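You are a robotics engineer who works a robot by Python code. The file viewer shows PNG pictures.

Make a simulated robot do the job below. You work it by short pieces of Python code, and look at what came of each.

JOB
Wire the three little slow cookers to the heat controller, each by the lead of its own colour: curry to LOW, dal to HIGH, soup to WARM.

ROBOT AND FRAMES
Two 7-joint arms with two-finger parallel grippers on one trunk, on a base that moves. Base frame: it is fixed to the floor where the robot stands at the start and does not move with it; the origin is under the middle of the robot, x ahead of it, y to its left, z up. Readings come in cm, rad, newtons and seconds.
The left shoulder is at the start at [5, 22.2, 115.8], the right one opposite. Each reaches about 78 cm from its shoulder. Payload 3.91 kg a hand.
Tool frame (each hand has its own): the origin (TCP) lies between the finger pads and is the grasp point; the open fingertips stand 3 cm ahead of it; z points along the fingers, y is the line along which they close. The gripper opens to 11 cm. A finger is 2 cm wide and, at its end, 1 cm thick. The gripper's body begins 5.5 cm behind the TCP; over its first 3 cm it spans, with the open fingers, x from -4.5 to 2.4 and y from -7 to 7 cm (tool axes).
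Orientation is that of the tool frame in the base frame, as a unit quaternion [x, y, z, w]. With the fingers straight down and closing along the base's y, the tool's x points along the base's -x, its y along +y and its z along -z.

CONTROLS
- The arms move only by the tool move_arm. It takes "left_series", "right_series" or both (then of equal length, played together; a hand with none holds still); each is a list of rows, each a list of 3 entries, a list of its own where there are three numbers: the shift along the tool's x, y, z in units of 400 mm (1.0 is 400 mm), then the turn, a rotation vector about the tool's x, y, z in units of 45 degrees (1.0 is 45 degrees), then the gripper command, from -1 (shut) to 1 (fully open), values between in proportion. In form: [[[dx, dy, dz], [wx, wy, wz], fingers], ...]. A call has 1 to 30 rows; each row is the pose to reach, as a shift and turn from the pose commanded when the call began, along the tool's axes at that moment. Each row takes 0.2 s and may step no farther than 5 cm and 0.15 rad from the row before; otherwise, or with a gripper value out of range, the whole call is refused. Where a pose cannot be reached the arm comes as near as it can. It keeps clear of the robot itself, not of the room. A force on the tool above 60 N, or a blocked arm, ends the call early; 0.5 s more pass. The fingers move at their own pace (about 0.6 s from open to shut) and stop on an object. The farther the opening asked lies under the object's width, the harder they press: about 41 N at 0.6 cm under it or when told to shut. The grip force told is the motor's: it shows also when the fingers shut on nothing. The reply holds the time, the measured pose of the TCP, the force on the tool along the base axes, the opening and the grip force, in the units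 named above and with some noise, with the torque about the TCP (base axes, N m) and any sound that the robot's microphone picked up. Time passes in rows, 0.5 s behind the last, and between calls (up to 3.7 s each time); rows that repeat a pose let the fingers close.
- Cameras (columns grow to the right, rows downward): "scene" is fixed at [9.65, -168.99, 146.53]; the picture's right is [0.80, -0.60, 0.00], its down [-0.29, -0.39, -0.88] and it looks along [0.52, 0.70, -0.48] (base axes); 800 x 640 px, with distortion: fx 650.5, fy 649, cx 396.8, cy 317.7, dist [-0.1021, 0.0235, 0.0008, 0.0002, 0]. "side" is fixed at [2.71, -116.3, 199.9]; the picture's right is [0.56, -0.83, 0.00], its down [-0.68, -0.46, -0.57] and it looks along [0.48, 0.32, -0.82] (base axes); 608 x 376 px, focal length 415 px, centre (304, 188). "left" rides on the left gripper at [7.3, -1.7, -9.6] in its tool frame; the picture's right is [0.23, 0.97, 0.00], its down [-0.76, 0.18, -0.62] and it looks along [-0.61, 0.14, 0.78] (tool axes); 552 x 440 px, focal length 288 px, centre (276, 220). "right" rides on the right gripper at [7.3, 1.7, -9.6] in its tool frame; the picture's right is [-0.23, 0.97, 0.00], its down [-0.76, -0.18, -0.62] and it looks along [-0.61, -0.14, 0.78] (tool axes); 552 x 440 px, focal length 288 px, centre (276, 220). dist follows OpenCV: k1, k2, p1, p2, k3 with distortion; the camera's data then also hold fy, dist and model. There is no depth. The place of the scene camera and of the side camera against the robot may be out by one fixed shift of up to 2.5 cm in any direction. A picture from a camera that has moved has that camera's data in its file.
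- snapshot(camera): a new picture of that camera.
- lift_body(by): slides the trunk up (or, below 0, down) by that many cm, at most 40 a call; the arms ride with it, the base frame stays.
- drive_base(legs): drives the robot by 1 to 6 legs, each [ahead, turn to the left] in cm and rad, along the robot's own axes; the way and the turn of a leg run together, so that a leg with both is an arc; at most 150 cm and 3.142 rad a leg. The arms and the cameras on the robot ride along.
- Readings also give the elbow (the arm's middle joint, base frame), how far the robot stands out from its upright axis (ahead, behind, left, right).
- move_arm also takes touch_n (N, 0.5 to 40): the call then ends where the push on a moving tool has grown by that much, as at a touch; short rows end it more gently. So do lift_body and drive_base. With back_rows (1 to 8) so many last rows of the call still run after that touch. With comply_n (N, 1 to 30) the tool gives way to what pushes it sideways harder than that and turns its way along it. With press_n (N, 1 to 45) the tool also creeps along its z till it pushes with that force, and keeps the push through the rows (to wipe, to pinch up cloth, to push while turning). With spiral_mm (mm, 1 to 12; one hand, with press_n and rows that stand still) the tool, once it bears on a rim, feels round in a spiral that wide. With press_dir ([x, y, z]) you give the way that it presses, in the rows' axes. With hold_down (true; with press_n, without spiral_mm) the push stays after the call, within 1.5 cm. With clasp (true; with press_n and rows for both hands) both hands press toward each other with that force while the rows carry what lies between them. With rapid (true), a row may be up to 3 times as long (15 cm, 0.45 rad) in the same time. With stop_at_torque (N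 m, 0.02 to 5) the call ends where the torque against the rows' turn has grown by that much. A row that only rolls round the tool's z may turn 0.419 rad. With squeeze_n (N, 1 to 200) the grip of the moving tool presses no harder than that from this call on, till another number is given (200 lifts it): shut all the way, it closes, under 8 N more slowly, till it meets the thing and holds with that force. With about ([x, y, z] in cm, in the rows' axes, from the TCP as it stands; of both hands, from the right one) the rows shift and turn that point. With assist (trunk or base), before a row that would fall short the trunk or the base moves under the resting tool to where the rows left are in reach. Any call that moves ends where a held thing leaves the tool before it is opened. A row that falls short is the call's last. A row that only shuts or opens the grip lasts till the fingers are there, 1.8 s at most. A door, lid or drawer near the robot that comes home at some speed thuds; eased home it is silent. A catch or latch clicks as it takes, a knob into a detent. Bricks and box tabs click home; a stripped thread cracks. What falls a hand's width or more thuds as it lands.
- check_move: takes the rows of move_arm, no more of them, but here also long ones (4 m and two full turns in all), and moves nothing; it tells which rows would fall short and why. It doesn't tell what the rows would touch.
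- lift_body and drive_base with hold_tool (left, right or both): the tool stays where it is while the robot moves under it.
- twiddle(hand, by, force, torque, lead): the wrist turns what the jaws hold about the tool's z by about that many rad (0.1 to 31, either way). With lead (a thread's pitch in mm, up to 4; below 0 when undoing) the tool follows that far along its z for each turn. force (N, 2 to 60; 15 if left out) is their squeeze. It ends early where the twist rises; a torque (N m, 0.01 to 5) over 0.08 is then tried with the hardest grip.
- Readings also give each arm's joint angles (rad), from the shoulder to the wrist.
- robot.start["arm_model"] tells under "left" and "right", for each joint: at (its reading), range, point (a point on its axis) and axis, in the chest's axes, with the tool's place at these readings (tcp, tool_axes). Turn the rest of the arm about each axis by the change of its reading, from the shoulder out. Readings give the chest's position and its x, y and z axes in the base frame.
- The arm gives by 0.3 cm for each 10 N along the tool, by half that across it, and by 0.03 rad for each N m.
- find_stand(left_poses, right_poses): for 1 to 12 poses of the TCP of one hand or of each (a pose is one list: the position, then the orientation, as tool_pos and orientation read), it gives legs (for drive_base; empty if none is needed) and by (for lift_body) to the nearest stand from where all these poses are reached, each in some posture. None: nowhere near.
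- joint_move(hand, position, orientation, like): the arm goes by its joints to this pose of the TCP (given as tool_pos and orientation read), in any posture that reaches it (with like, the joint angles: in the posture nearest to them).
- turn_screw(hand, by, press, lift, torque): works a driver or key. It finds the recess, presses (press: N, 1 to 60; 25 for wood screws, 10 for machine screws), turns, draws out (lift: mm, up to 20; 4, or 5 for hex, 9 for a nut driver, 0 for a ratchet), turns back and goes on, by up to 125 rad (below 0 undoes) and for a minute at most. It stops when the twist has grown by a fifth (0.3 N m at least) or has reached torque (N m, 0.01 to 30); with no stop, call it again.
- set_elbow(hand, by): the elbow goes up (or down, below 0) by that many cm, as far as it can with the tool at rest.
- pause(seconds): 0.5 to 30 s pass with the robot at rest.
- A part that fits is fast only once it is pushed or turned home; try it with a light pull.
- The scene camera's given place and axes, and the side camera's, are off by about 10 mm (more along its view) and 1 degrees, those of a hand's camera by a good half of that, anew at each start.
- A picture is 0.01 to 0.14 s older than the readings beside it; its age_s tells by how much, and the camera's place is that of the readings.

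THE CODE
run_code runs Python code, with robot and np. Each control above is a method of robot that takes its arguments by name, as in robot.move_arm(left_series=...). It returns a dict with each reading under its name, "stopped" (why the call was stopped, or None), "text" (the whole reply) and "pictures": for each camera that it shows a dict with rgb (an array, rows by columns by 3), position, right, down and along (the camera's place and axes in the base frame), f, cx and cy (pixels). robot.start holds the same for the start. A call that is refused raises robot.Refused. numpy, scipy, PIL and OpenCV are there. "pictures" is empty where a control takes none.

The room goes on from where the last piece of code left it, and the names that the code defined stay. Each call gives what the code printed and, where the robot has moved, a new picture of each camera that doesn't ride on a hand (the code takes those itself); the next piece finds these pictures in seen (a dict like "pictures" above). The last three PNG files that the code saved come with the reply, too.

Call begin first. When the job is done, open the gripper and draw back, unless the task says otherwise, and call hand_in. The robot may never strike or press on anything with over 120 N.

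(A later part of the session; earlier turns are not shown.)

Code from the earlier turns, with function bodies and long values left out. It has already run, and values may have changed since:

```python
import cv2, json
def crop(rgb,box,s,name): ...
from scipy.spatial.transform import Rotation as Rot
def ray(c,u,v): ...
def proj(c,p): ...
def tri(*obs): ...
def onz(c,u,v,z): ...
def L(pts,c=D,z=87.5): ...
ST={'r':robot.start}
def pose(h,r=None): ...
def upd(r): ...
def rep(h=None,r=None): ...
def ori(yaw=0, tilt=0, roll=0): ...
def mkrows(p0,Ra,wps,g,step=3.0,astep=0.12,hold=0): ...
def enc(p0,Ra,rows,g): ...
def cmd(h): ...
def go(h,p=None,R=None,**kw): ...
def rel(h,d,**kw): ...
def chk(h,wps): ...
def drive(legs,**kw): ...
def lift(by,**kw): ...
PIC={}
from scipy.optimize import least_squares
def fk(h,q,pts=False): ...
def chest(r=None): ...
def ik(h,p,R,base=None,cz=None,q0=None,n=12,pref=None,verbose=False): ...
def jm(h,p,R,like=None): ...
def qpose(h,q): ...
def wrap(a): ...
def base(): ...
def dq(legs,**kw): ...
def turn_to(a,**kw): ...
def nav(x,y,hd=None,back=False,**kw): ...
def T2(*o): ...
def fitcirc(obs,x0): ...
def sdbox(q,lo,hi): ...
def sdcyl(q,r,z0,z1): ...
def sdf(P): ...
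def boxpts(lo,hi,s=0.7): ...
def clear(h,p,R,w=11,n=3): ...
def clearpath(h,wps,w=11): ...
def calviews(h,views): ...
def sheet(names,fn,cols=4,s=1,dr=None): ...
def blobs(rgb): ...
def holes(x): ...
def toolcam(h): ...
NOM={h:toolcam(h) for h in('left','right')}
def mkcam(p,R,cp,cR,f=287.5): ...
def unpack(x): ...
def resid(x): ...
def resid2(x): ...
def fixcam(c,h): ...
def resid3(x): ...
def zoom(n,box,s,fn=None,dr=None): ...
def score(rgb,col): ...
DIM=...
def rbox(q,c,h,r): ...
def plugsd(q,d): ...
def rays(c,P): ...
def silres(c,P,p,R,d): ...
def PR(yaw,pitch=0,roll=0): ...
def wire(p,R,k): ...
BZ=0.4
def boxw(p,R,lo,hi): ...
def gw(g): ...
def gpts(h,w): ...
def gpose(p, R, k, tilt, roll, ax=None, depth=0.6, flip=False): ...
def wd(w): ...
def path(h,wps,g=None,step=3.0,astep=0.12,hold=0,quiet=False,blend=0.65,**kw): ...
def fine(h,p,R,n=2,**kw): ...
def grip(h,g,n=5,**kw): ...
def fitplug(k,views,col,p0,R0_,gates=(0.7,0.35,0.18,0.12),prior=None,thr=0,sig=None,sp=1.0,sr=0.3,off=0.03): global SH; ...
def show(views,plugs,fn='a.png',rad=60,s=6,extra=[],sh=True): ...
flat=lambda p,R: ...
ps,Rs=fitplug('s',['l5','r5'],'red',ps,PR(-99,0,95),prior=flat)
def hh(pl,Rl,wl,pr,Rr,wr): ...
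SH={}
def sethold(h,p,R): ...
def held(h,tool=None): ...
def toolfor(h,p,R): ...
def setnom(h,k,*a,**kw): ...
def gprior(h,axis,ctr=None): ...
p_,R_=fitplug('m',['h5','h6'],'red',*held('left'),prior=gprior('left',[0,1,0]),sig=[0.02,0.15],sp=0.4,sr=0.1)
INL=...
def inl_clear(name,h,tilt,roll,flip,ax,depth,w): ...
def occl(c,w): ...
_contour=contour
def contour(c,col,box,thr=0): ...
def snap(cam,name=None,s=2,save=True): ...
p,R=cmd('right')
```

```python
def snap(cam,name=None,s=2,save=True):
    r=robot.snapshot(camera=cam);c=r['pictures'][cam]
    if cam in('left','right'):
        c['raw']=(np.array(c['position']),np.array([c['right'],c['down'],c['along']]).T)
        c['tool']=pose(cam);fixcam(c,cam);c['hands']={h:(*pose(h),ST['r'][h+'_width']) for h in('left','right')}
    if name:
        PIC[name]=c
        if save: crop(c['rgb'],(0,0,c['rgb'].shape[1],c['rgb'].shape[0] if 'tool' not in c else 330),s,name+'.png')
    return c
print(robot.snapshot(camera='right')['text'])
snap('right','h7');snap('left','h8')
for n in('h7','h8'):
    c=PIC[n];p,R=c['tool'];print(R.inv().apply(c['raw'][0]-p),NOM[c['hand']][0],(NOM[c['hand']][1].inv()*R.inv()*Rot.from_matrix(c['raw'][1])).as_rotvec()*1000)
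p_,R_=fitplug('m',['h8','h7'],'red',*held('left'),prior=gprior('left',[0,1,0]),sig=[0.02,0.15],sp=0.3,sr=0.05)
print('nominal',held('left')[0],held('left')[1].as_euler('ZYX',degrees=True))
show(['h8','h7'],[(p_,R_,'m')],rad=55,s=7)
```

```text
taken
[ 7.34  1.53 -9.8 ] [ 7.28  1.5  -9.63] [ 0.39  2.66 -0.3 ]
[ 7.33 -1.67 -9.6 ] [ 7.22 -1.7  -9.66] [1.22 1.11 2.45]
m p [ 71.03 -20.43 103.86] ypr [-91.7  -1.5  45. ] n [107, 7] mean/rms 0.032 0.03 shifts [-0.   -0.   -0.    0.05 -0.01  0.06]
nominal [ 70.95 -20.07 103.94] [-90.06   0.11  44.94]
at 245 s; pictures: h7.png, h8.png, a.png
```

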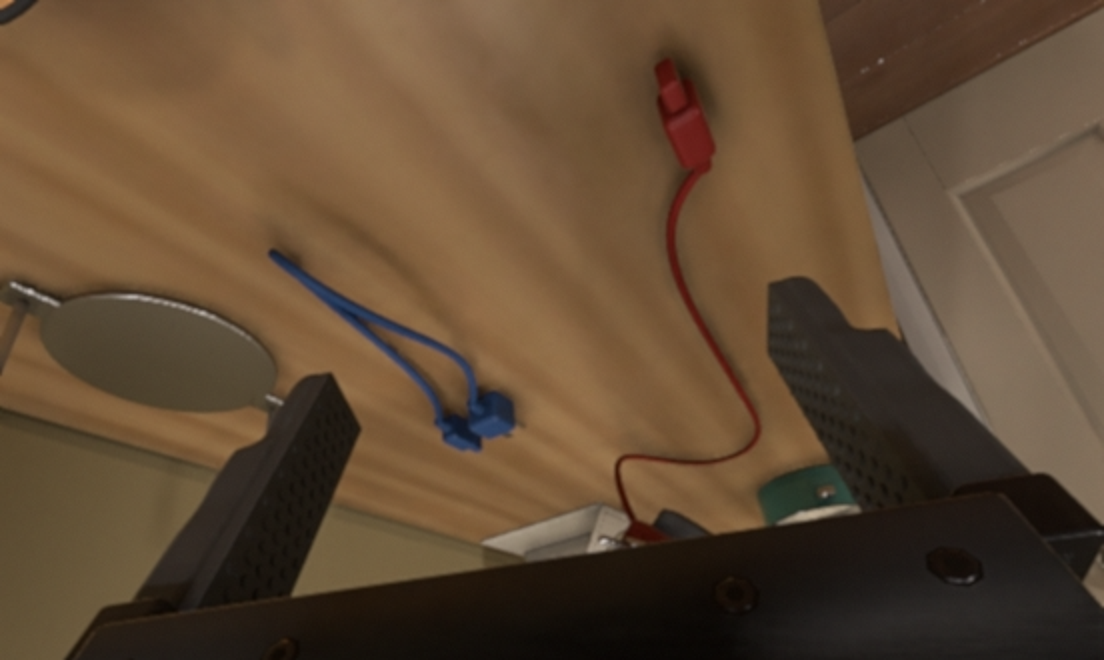

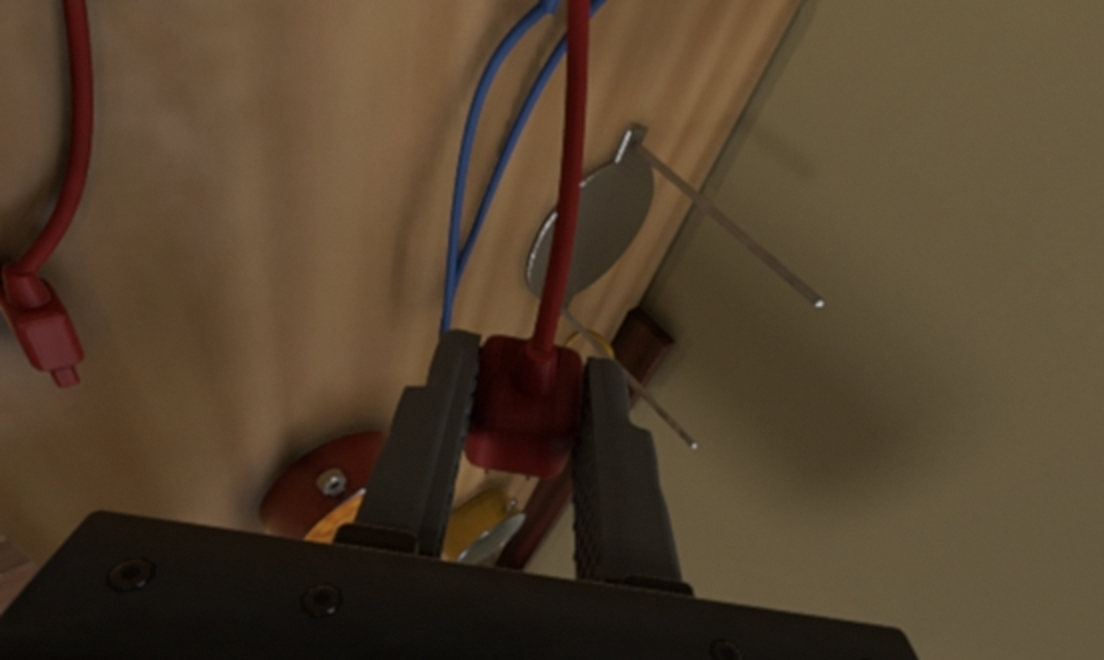

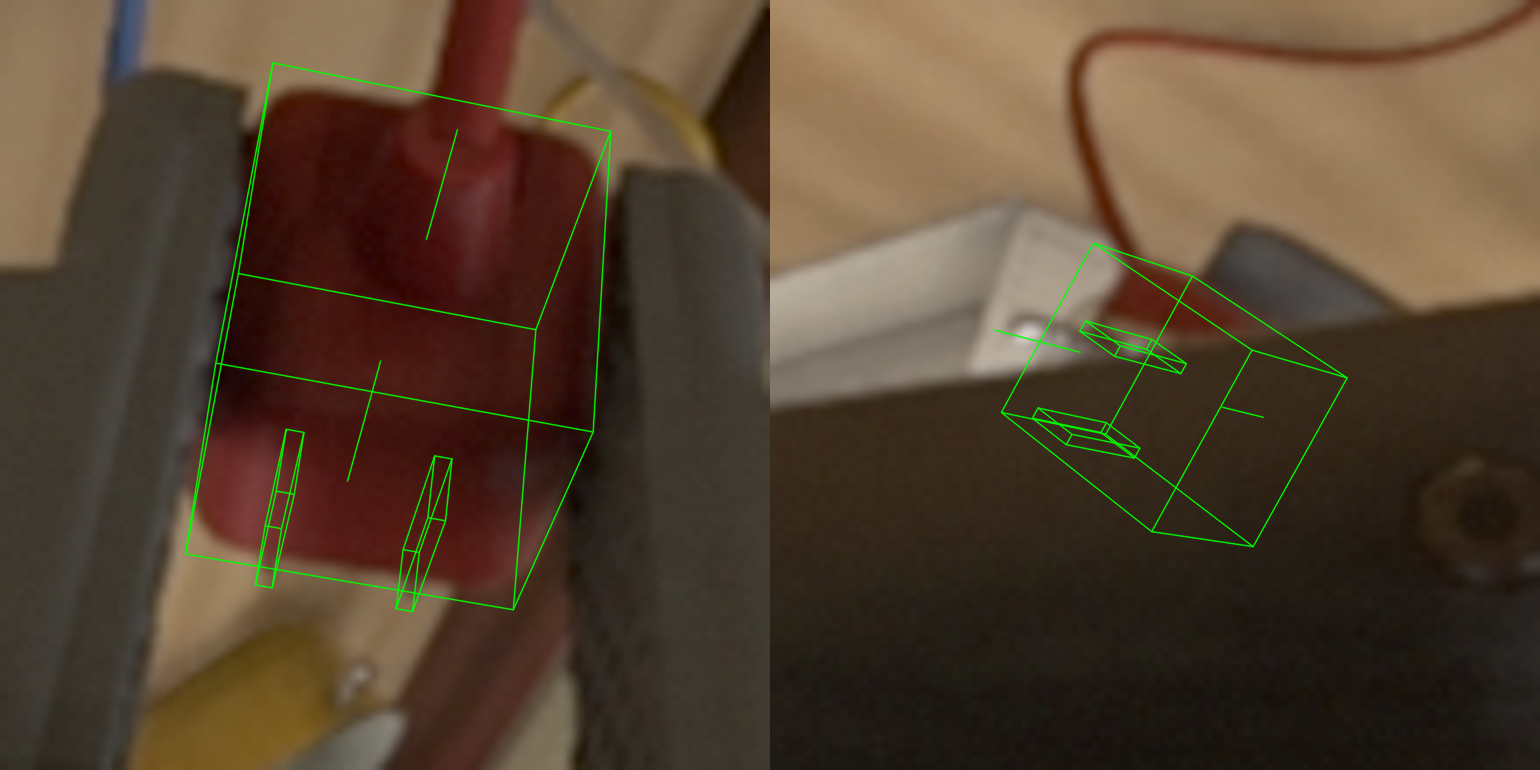

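```python
def lookpose(tg,R,off=(-2,0,10)): return np.array(tg,float)-R.apply(off),R
def safe(h,wps,w=None):
    o='left' if h=='right' else 'right';w=w or ST['r'][h+'_width'];wo=ST['r'][o+'_width']
    rows=mkrows(*cmd(h),wps,0,2.5,0.15)
    a=min(clear(h,p,R,w,1)[0] for p,R in rows)
    b=min((hh(p,R,w,*pose(o),wo) if h=='left' else hh(*pose(o),wo,p,R,w))[0] for p,R in rows)
    return a,b
tgm=held('left')[0]
wp=[lookpose(tgm,ori(70,45),(-2,0,11))];print(safe('right',wp))
path('right',wp,quiet=True,hold=1);snap('right','h7')
wp=[lookpose(tgm,ori(110,10,-25),(-3,0,10))];print(safe('right',wp));chk('right',wp)
```

```text
((13.13, 'fing', 'rbowl'), (4.07, 'body', 'fing'))
((18.91, 'cam', 'rbowl'), (4.24, 'body', 'fing'))
every row is in reach
at 246 s; pictures: scene, side, h7.png
```

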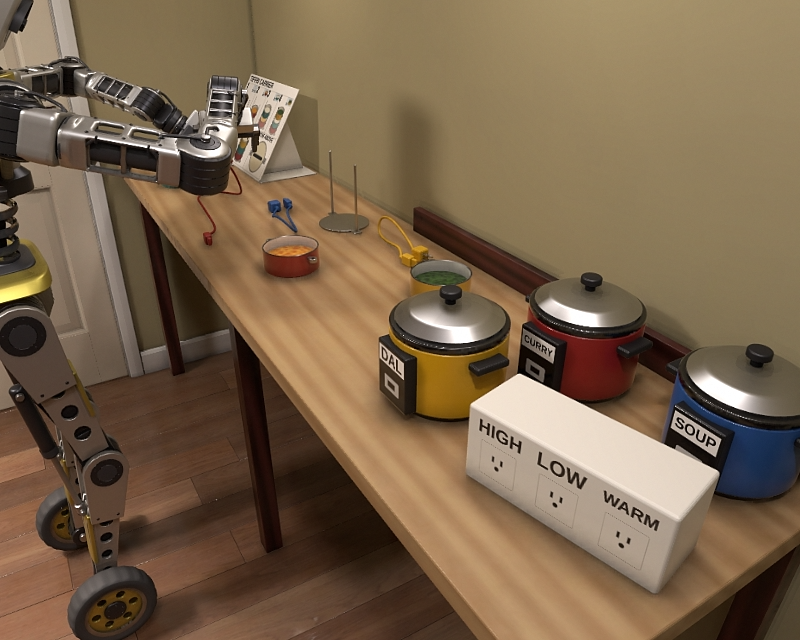

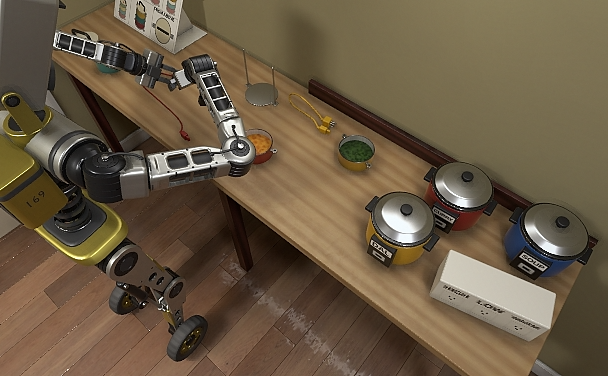

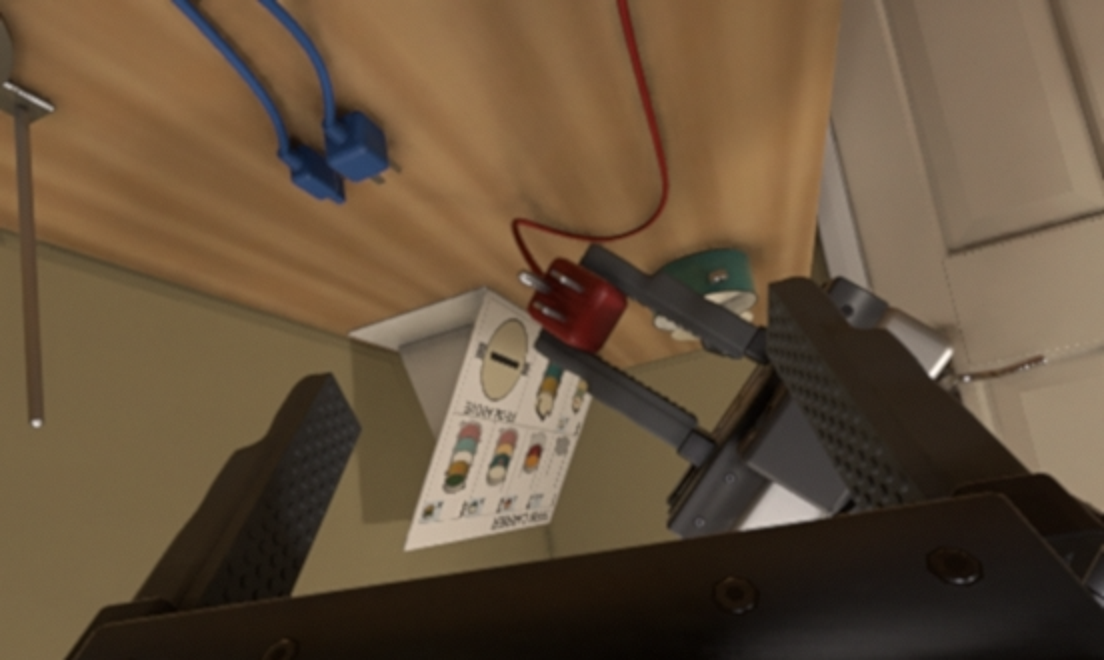

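```python
path('right',wp,quiet=True,hold=1);snap('right','h9',save=False)
p_,R_=fitplug('m',['h8','h7','h9'],'red',*held('left'),prior=gprior('left',[0,1,0]),sig=[0.02,0.12,0.12],sp=0.3,sr=0.05)
print('nominal',held('left')[0],held('left')[1].as_euler('ZYX',degrees=True))
def fw(h,sh=0):
    p,R=pose(h);w=ST['r'][h+'_width'];return [(boxw(p+sh,R,[-.95,w/2+.1,0.5],[.95,w/2+1,3])+boxw(p+sh,R,[-.95,-w/2-1,0.5],[.95,-w/2-.1,3]),(0,255,255))]
show(['h7','h9'],[(p_,R_,'m')],rad=45,s=9,extra=fw('left'))
```

```text
m p [ 70.77 -20.15 104.07] ypr [-98.1  -7.9  46.1] n [111, 54, 37] mean/rms 0.005 0.037 shifts [-0.01 -0.01 -0.01 -0.05  0.18  0.16  0.05  0.18  0.1 ]
nominal [ 70.96 -20.05 103.93] [-90.06   0.11  44.94]
at 248 s; pictures: scene, side, a.png
```

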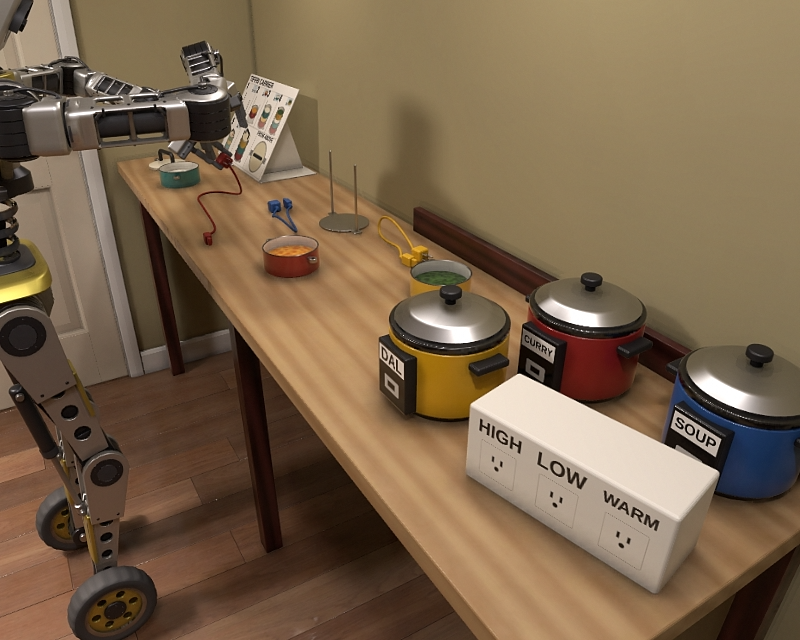

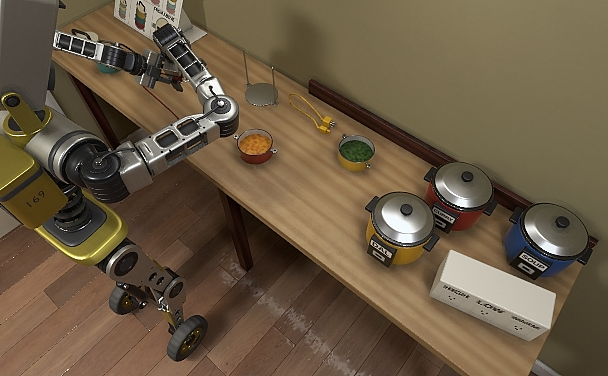

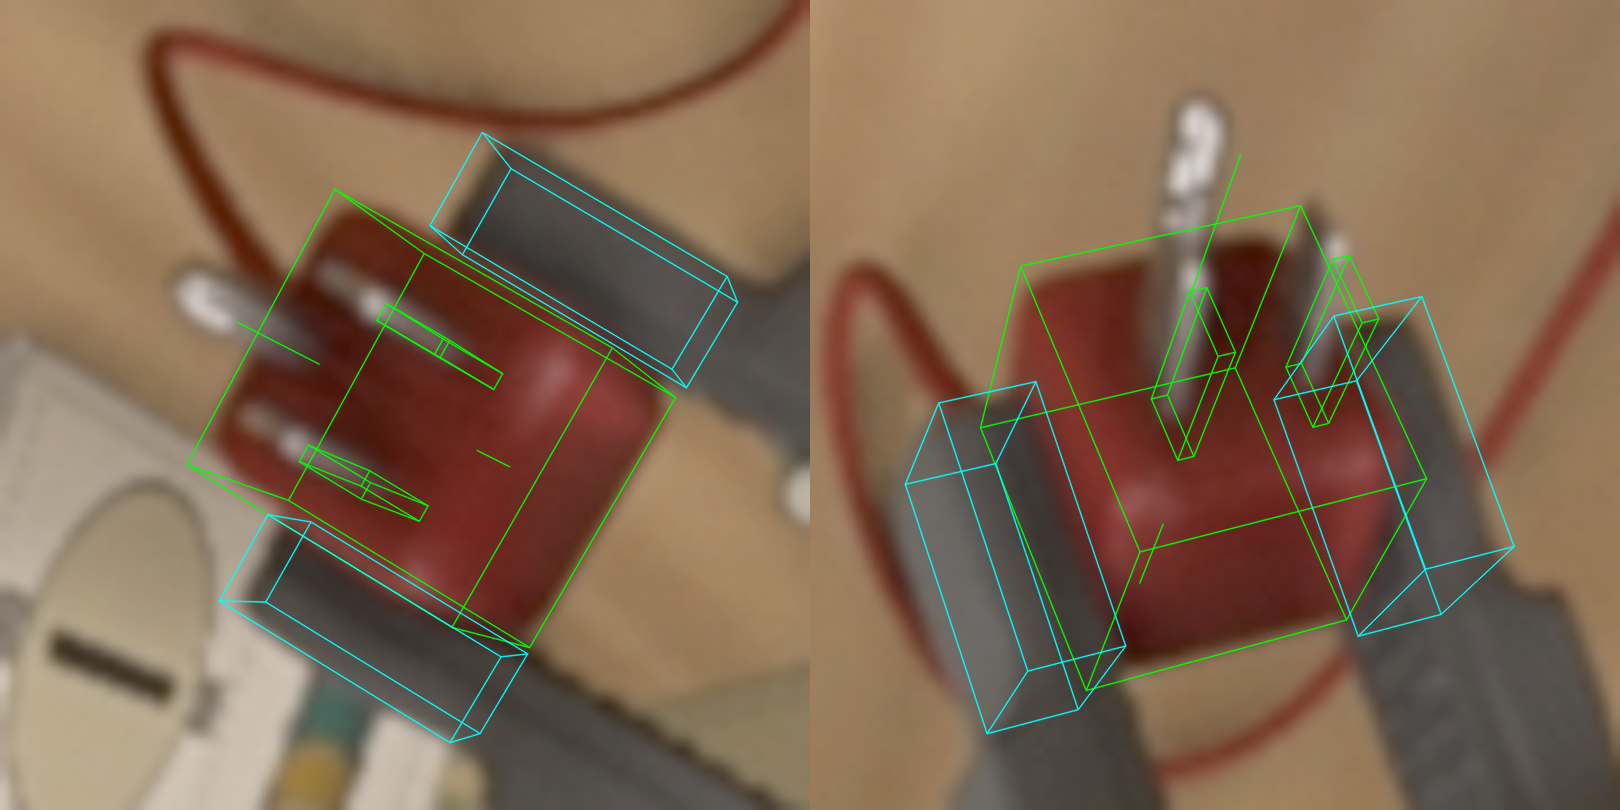

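```python
ZB={}
_show=show
def show(views,plugs,fn='a.png',rad=60,s=6,extra=[],sh=True):
    for i,n in enumerate(views):
        q=proj(PIC[n],np.mean([p+R.apply([-0.8,0,0]) for p,R,k in plugs],0)).round().astype(int);q=np.clip(q,rad,[552-rad,440-rad]);ZB[n]=(q[0]-rad,q[1]-rad,s,i*2*rad*s)
    _show(views,plugs,fn,rad,s,extra,sh)
def zp(n,u,v): x0,y0,s,o=ZB[n];return np.array([x0+(u-o)/s,y0+v/s])
show(['h7','h9'],[(p_,R_,'m')],rad=45,s=9)
KP=[('h7','g',zp('h7',193,291)),('h7','A',zp('h7',350,286)),('h7','B',zp('h7',272,428)),('h9','g',zp('h9',1198,118)),('h9','A',zp('h9',1325,228))]
PIN={'g':[2.0,0,BZ-1.19],'A':[1.65,-.635,BZ],'B':[1.65,.635,BZ]}
def fitplug(k,views,col,p0,R0_,gates=(0.6,0.3,0.15),prior=None,thr=0,sig=None,sp=1.0,sr=0.3,off=0.03,kp=(),ws=0.35):
    d=DIM[k];p=np.array(p0,float);R=R0_;Ps=[];nv=len(views);sig=sig or [0.1]*nv
    for n in views:
        c=PIC[n];q=proj(c,p+R.apply([-1.3,0,0]));rad=4.2*c['f']/np.linalg.norm(p-c['position'])
        Ps.append(contour(c,col,(int(max(0,q[0]-rad)),int(max(0,q[1]-rad)),int(min(552,q[0]+rad)),int(min(440,q[1]+rad))),thr))
    x=np.zeros(6+3*nv)
    def un(x,i=None): return p+x[:3]+(0 if i is None else x[6+3*i:9+3*i]),R*Rot.from_rotvec(x[3:6]),d
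    for g in gates:
        sel=[P[np.abs(silres(PIC[n],P,*un(x,i))-off)<g] for i,(n,P) in enumerate(zip(views,Ps))]
        def res(x):
            r=[(silres(PIC[n],P,*un(x,i))-off)/0.04 for i,(n,P) in enumerate(zip(views,sel))]
            r=np.concatenate(r);r=np.sign(r)*np.sqrt(np.log1p(r*r))*ws;e=[]
            for n,key,uv in kp:
                pp,RR,_=un(x,views.index(n));e+=list((proj(PIC[n],pp+RR.apply(PIN[key] if isinstance(key,str) else key))-uv)/0.6)
            return np.r_[r,x[:3]/sp,x[3:6]/sr,x[6:]/np.repeat(sig,3),prior(*un(x)[:2]) if prior else [],e]
        o=least_squares(res,x,x_scale=0.1,max_nfev=20);x=o.x
    e=np.concatenate([silres(PIC[n],P,*un(x,i)) for i,(n,P) in enumerate(zip(views,sel))])
    global SH;SH={n:x[6+3*i:9+3*i] for i,n in enumerate(views)}
    p,R,d=un(x)
    print(k,'p',p,'ypr',R.as_euler('ZYX',degrees=True).round(1),'n',[len(s) for s in sel],'mean/rms',e.mean().round(3),e.std().round(3),'shifts',x[6:].round(2),'kp',o.fun[len(o.fun)-2*len(kp):].round(1))
    return p,R
DIM['m'].update(W=2.62,H=2.82,L=2.62,r=0.36)
p_,R_=fitplug('m',['h8','h7','h9'],'red',*held('left'),prior=gprior('left',[0,1,0]),sig=[0.02,0.12,0.12],sp=0.3,sr=0.04,kp=KP)
show(['h7','h9','h8'],[(p_,R_,'m')],rad=45,s=7)
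print('nominal',held('left')[0],held('left')[1].as_euler('ZYX',degrees=True), held('left')[1].inv().apply(p_-held('left')[0]),np.degrees((held('left')[1].inv()*R_).as_rotvec()))
```

```text
m p [ 70.91 -20.02 103.99] ypr [-88.7   1.2  45.3] n [107, 45, 34] mean/rms 0.001 0.054 shifts [-0.   -0.   -0.   -0.04  0.08  0.04  0.09  0.07  0.07] kp [-0.9 -0.9  0.4  0.6  0.5  0.4  0.4 -0.5 -0.   0.3]
nominal [ 70.96 -20.05 103.93] [-90.06   0.11  44.94] [-0.03  0.01  0.08] [0.37 1.71 0.18]
at 248 s; pictures: a.png
```

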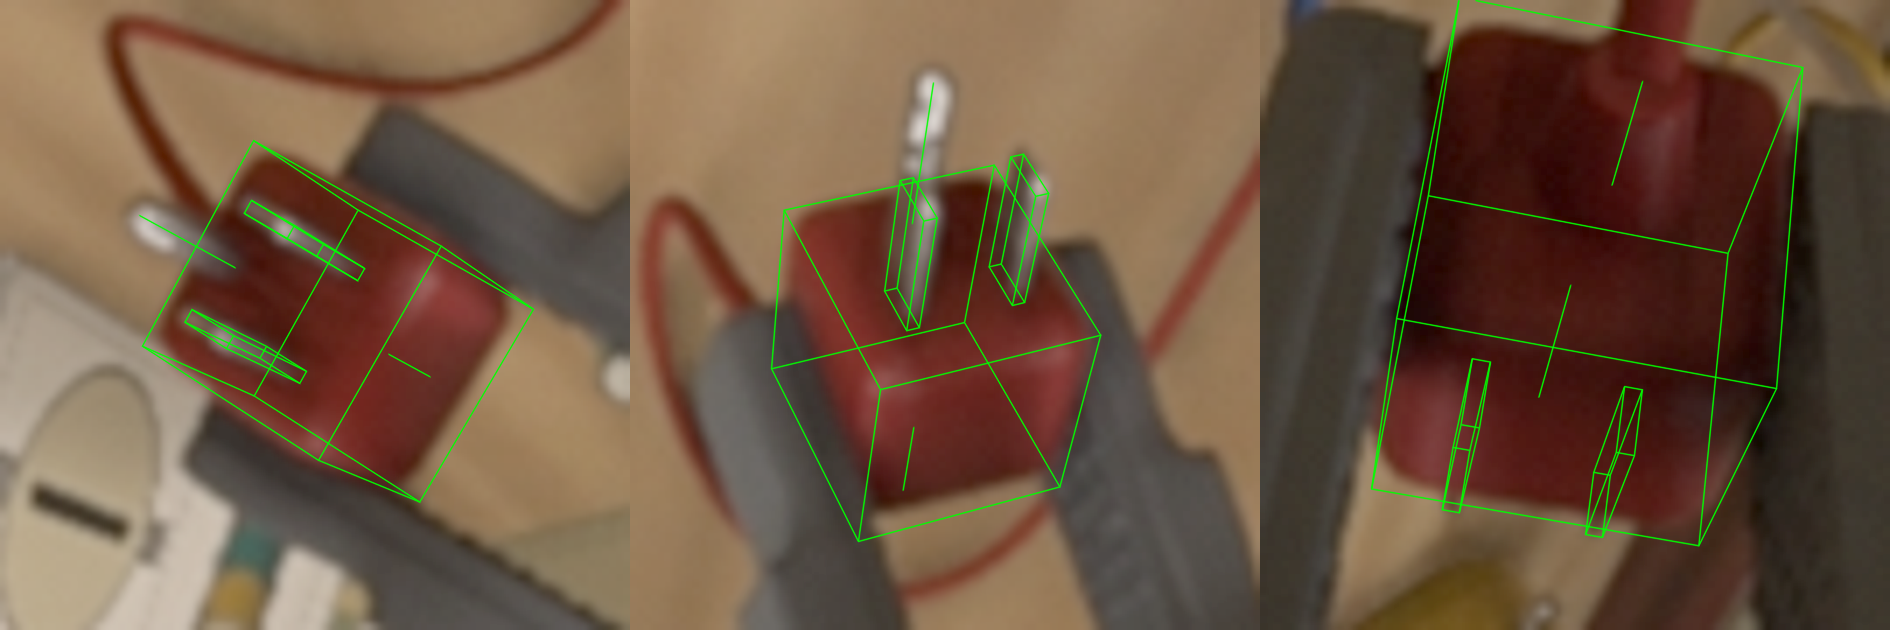

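```python
pn,Rn=held('left');sethold('left',(p_+pn)/2,Rn*Rot.from_rotvec(0.6*(Rn.inv()*R_).as_rotvec()))
go('right',[68,-36,112],ori(60,10),quiet=True)
go('left',*toolfor('left',[74,-10,107],PR(-85,0,35)),step=1.5,astep=0.08,quiet=True)
tgs=np.array([61.5,-26,88.3])
wp=[lookpose(tgs,ori(0,0),(-3,0,10))];print(safe('right',wp));path('right',wp,quiet=True,hold=1);snap('right','q1',save=False)
wp=[lookpose(tgs,ori(80,5),(-2,0,8))];print(safe('right',wp));path('right',wp,quiet=True,hold=1);snap('right','q2')
ps,Rs=fitplug('s',['q1','q2'],'red',ps,Rs,prior=flat)
show(['q1','q2'],[(ps,Rs,'s')],rad=50,s=7);rep()
```

```text
((8.3, 'fing', 'table'), (12.42, 'body', 'body'))
((6.02, 'fing', 'table'), (12.7, 'body', 'body'))
s p [ 61.18 -27.    88.26] ypr [-102.1    0.2   89.9] n [164, 150] mean/rms 0.036 0.05 shifts [-0.05  0.01 -0.03  0.05 -0.01  0.03] kp []
left p [ 72.68  -7.74 108.39] x [ 0.12  0.95 -0.3 ] z [ 0.56 -0.31 -0.77] F [1.0, -0.5, 0.3] T [0.01, 0.0, -0.04] w 2.7 g 41.1
right p [ 61.05 -28.62  96.17] x [-0.17 -0.98 -0.09] z [ 0.02  0.09 -1.  ] F [0.1, 0.1, 0.2] T [0.02, 0.02, -0.01] w 10.99 g 0.2
  t 258.6 stopped None base [19.07, -27.42, 0.001] chest [18.72, -27.73, 124.38]
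   ["right joints allow a turn about the tool's z of: [3.142, -2.967]"]
at 259 s; pictures: scene, side, q2.png, a.png
```

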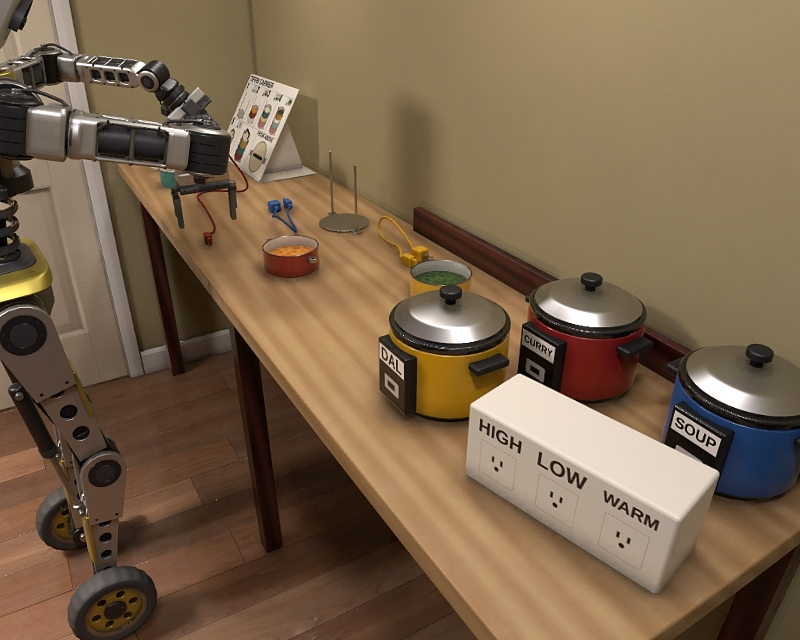

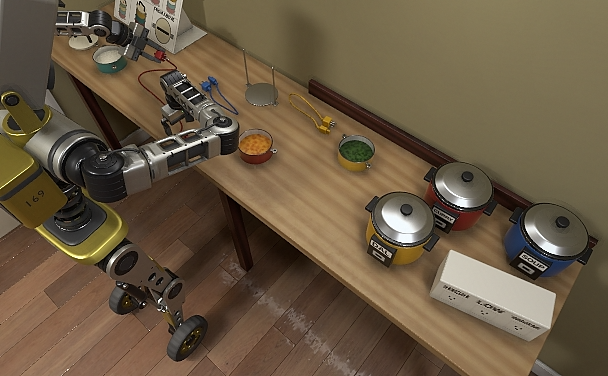

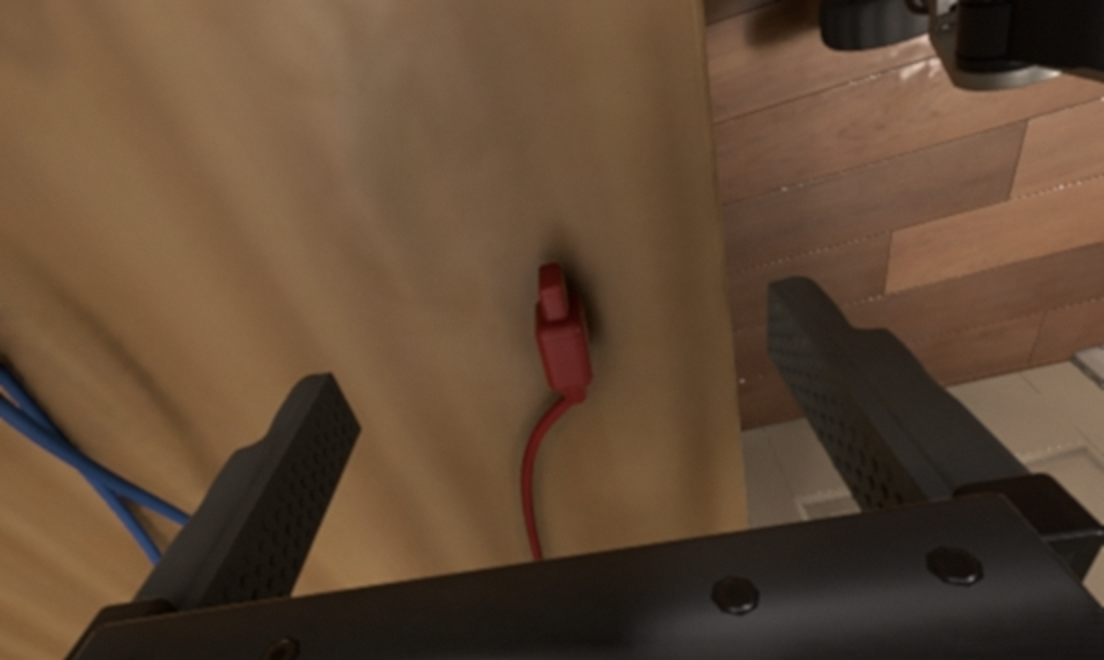

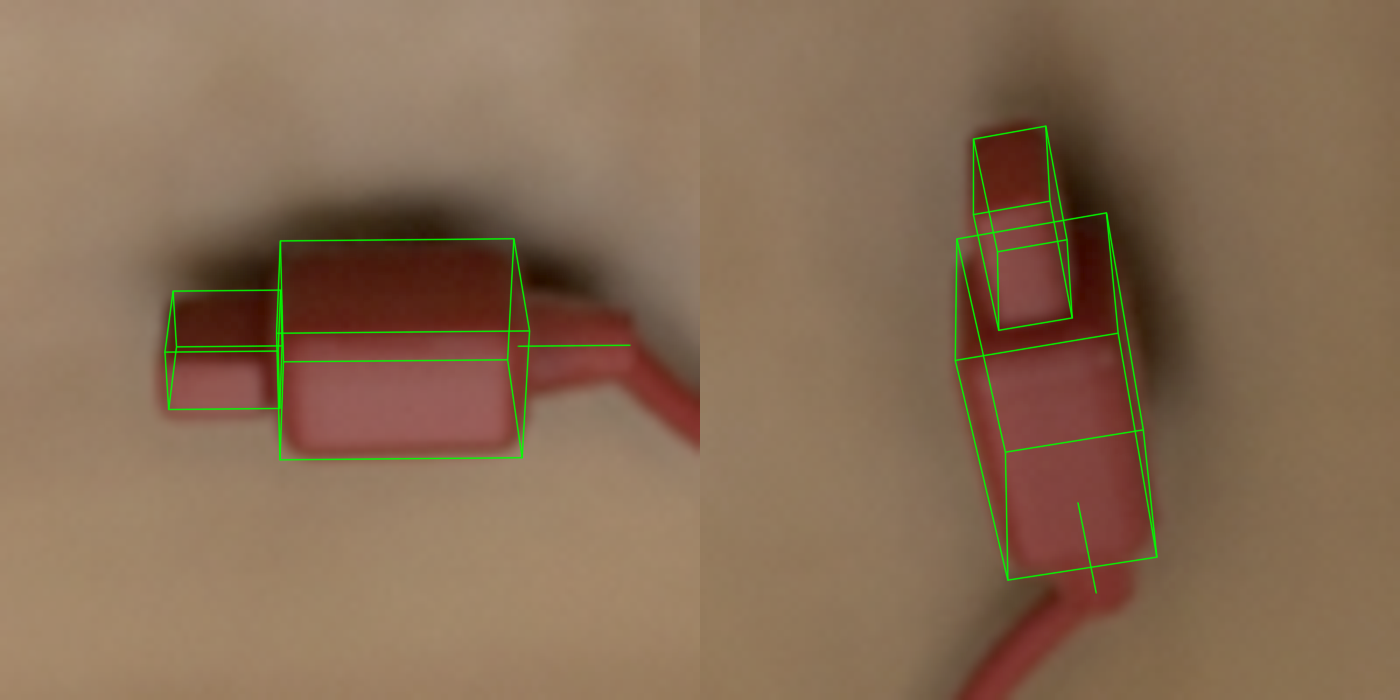

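```python
go('left',*toolfor('left',[74,4,116],PR(-80,0,20)),step=1.5,astep=0.08,quiet=True)
for tilt in (30,38):
    pA,RA=gpose(ps,Rs,'s',tilt,-90,ax=-1.6,depth=0.3);print(pA,clear('right',pA,RA,3.0))
    ik('right',pA,RA,verbose=True,n=0,q0=[1.2,0.8,-1.5,1.5,1.3,-1.6,2.5])
    for fl in(False,True):
        print(hh(*gpose(ps,Rs,'s',-20,-90,ax=1.0,depth=0.6,flip=fl),2,pA,RA,1.5))
wp=[([61,-28,104],ori(0,5)),([61,-24,100],ori(-80,20)),(pA-RA.apply([0,0,4]),RA)]
print(safe('right',wp,3));r=chk('right',wp+[(pA,RA)])
```

```text
[ 61.8  -24.12  90.6 ] [(0.5, 'fing', 'table'), (6.22, 'cam', 'table'), (7.34, 'body', 'table')]
   0.0243 [ 1.23 -0.32 -1.71  0.74  1.24 -1.82  2.89] elbow [ 49.59 -38.8  114.78]
[(0.55, 'cam', 'body'), (0.65, 'fing', 'fing'), (1.11, 'cam', 'wrist'), (3.59, 'body', 'body')]
[(0.65, 'fing', 'fing'), (1.49, 'body', 'body'), (4.57, 'body', 'fing'), (4.99, 'fing', 'body')]
[ 61.87 -23.81  90.39] [(0.4, 'fing', 'table'), (4.32, 'cam', 'table'), (6.41, 'body', 'table')]
   none
[(0.71, 'fing', 'fing'), (1.73, 'cam', 'body'), (3.05, 'cam', 'wrist'), (4.84, 'body', 'body')]
[(0.71, 'fing', 'fing'), (2.78, 'body', 'body'), (5.54, 'body', 'fing'), (6.18, 'fing', 'body')]
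((3.56, 'fing', 'table'), (12.16, 'fing', 'wrist'))
right hand would fall short: row 3, 4 (row 3: joint 2 at its end (1 is at the shoulder); short by 2.0 cm and 1.606 rad; the last pose is in reach with the trunk moved by -10.0 cm; with assist the robot looks for a place from which the rows are in reach)
at 261 s; pictures: scene, side
```

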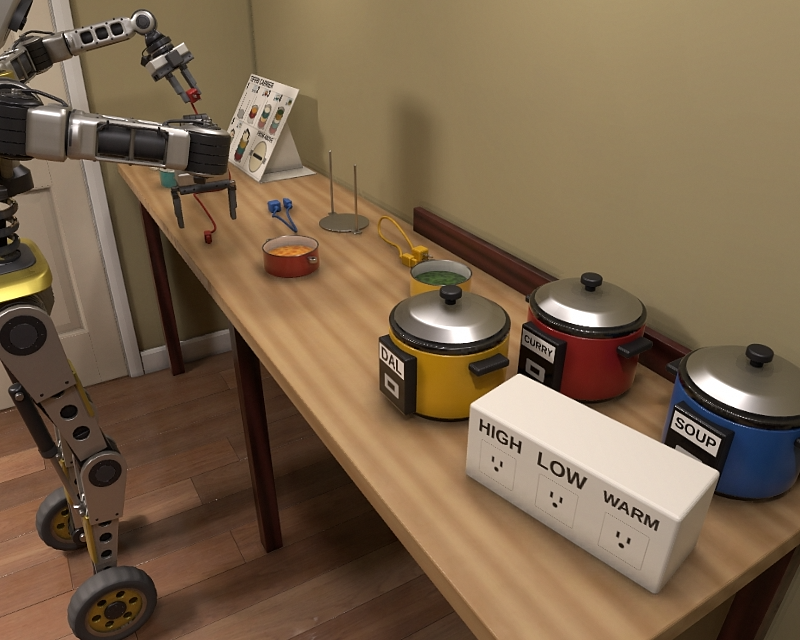

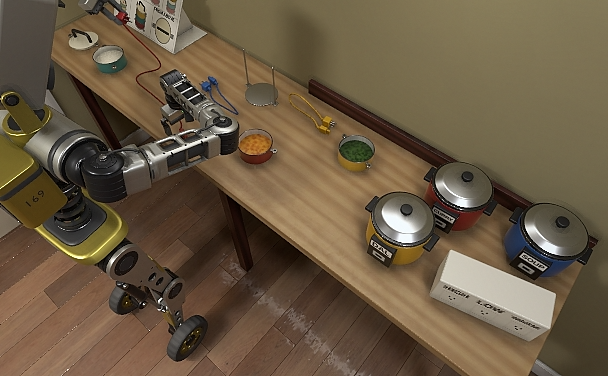

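```python
snap('right','q3',save=False)
ps,Rs=fitplug('s',['q3'],'red',ps,Rs,prior=lambda p,R:[R.apply([1,0,0])[2]/0.03,(p[2]-88.25)/0.05],sig=[0.02])
pA,RA=gpose(ps,Rs,'s',28,-90,ax=-1.6,depth=0.35,flip=True);print(pA,clear('right',pA,RA,3.0))
ik('right',pA,RA,verbose=True,n=0,q0=ST['r']['right_joint angles'])
for tl in(-20,-28):
  for fl in(False,True):
        print(tl,fl,hh(*gpose(ps,Rs,'s',tl,-90,ax=1.0,depth=0.6,flip=fl),2,pA,RA,1.5))
wp=[(pA-RA.apply([0,0,4]),RA)]
print(safe('right',wp,3));r=chk('right',wp+[(pA,RA)])
show(['q3'],[(ps,Rs,'s')],rad=50,s=7)
```

```text
s p [ 61.46 -26.02  88.26] ypr [-109.4    0.6   87.5] n [145] mean/rms 0.045 0.039 shifts [0. 0. 0.] kp []
[ 62.5  -23.4   90.63] [(0.4, 'fing', 'table'), (6.54, 'body', 'table'), (11.78, 'wrist', 'table')]
   0.0168 [ 1.24 -0.37 -1.72  0.58  1.34 -1.78 -0.25] elbow [ 49.18 -37.46 115.37]
-20 False [(0.16, 'cam', 'cam'), (0.61, 'fing', 'fing'), (0.62, 'cam', 'wrist'), (1.0, 'wrist', 'cam')]
-20 True [(0.61, 'fing', 'fing'), (0.94, 'body', 'cam'), (1.0, 'wrist', 'cam'), (3.02, 'body', 'body')]
-28 False [(0.02, 'cam', 'cam'), (0.51, 'fing', 'fing'), (2.61, 'cam', 'wrist'), (2.92, 'wrist', 'cam')]
-28 True [(0.51, 'fing', 'fing'), (1.81, 'body', 'cam'), (2.92, 'wrist', 'cam'), (4.3, 'body', 'body')]
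((3.95, 'fing', 'table'), (13.16, 'fing', 'wrist'))
every row is in reach
at 261 s; pictures: scene, side, a.png
```

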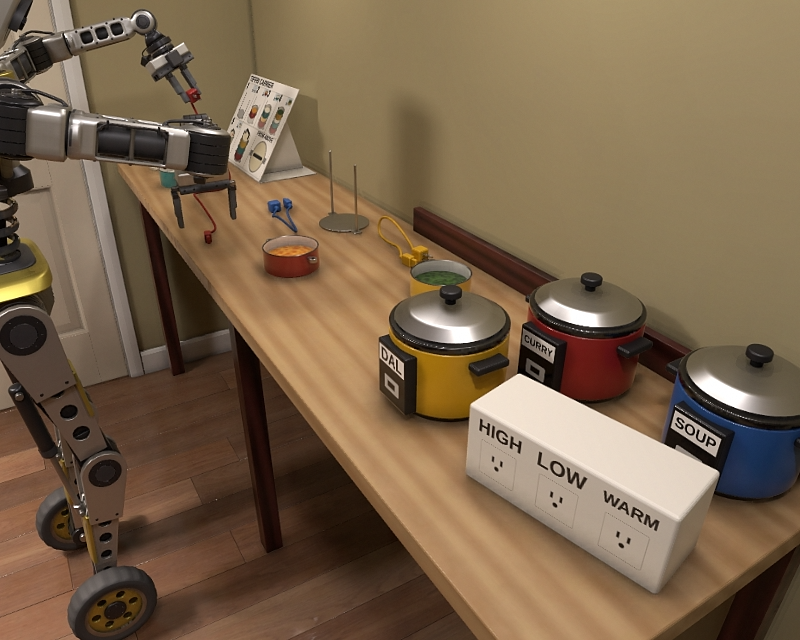

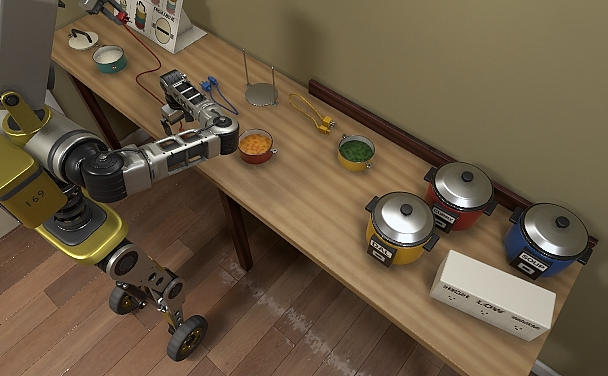

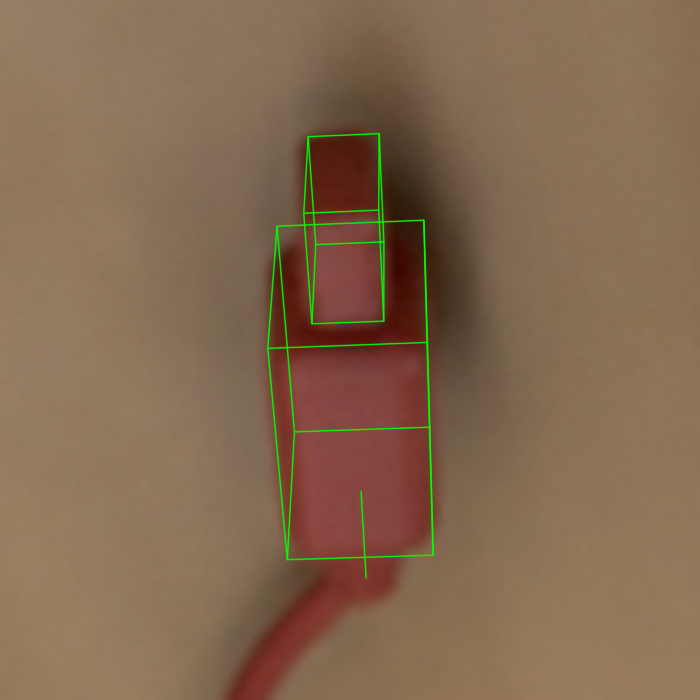

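```python
Rs2=PR(-104,0,89)
pc=ps+Rs.apply([-1.5,0,0]);ps2=pc-Rs2.apply([-1.5,0,0])
pA,RA=gpose(ps2,Rs2,'s',-5,-90,ax=-1.45,depth=0.65);print(pA,clear('right',pA,RA,3.0))
wp=[([61.5,-27,99],ori(0,0)),([61.5,-26,97],ori(-60,-5)),(pA-RA.apply([0,0,3.5]),RA)]
print(safe('right',wp,3));r=chk('right',wp+[(pA,RA)])
if 'every row' in r['text']:
    path('right',wp,g=wd(3.4),hold=1,quiet=True);snap('right','q4',save=False)
    ps,Rs=fitplug('s',['q4','q3'],'red',ps,Rs,prior=flat,sig=[0.02,0.12])
    pc=ps+Rs.apply([-1.5,0,0]);ps2=pc-Rs2.apply([-1.5,0,0]);pA,RA=gpose(ps2,Rs2,'s',-5,-90,ax=-1.45,depth=0.65)
    go('right',pA,RA,step=0.5,touch_n=3,hold=1);snap('right','q5')
```

```text
[ 61.94 -24.87  90.62] [(0.5, 'fing', 'table'), (8.87, 'body', 'table'), (12.47, 'cam', 'table')]
((3.99, 'fing', 'table'), (22.33, 'fing', 'cam'))
right hand would fall short: row 3, 4 (row 3: joint 7 at its end (1 is at the shoulder); short by 0.1 cm and 0.14 rad; another posture of the arm reaches the last pose; with assist the robot looks for a place from which the rows are in reach)
at 261 s; pictures: scene, side
```

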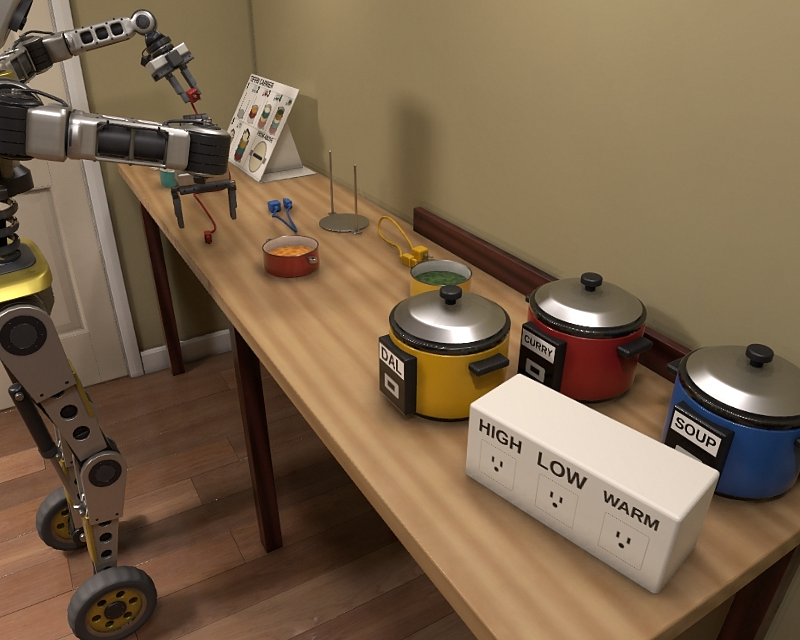

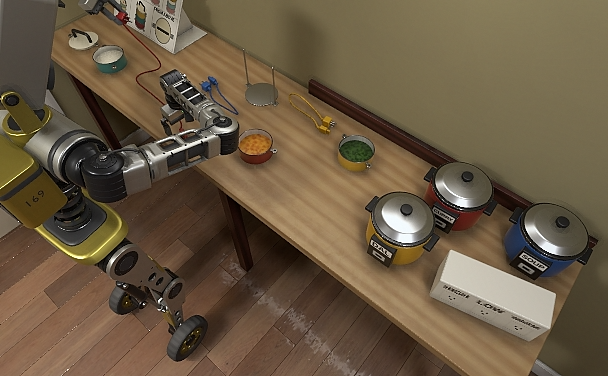

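```python
Rs2=PR(-93,0,89)
pc=ps+Rs.apply([-1.4,0,0]);ps2=pc-Rs2.apply([-1.4,0,0])
pA,RA=gpose(ps2,Rs2,'s',-5,-90,ax=-1.45,depth=0.65)
wp=[([61.5,-27,99],ori(0,0)),([61.5,-26,97],ori(-60,-5)),(pA-RA.apply([0,0,3.5]),RA)]
r=chk('right',wp+[(pA,RA)])
if 'every row' in r['text']:
    path('right',wp,g=wd(3.8),hold=1,quiet=True);snap('right','q4',save=False)
    ps,Rs=fitplug('s',['q4','q3'],'red',ps,Rs,prior=flat,sig=[0.02,0.12])
    pc=ps+Rs.apply([-1.4,0,0]);ps2=pc-Rs2.apply([-1.4,0,0]);pA,RA=gpose(ps2,Rs2,'s',-5,-90,ax=-1.45,depth=0.65)
    go('right',pA,RA,step=0.5,touch_n=3,hold=1);snap('right','q5')
```

```text
every row is in reach
s p [ 61.58 -25.95  88.31] ypr [-109.3   -0.    89. ] n [201, 145] mean/rms 0.041 0.037 shifts [ 0.    0.    0.   -0.09 -0.05 -0.01] kp []
right p [ 62.1  -24.69  90.72] x [0.05 0.99 0.08] z [-0.01  0.09 -1.  ] F [-0.2, -1.1, 0.6] T [0.01, 0.01, -0.03] w 3.84 g 0.1
  t 268.8 stopped None base [19.07, -27.42, 0.001] chest [18.72, -27.72, 124.38]
   ["right joints allow a turn about the tool's z of: [0.175, -5.76]"]
at 269 s; pictures: scene, side, q5.png
```

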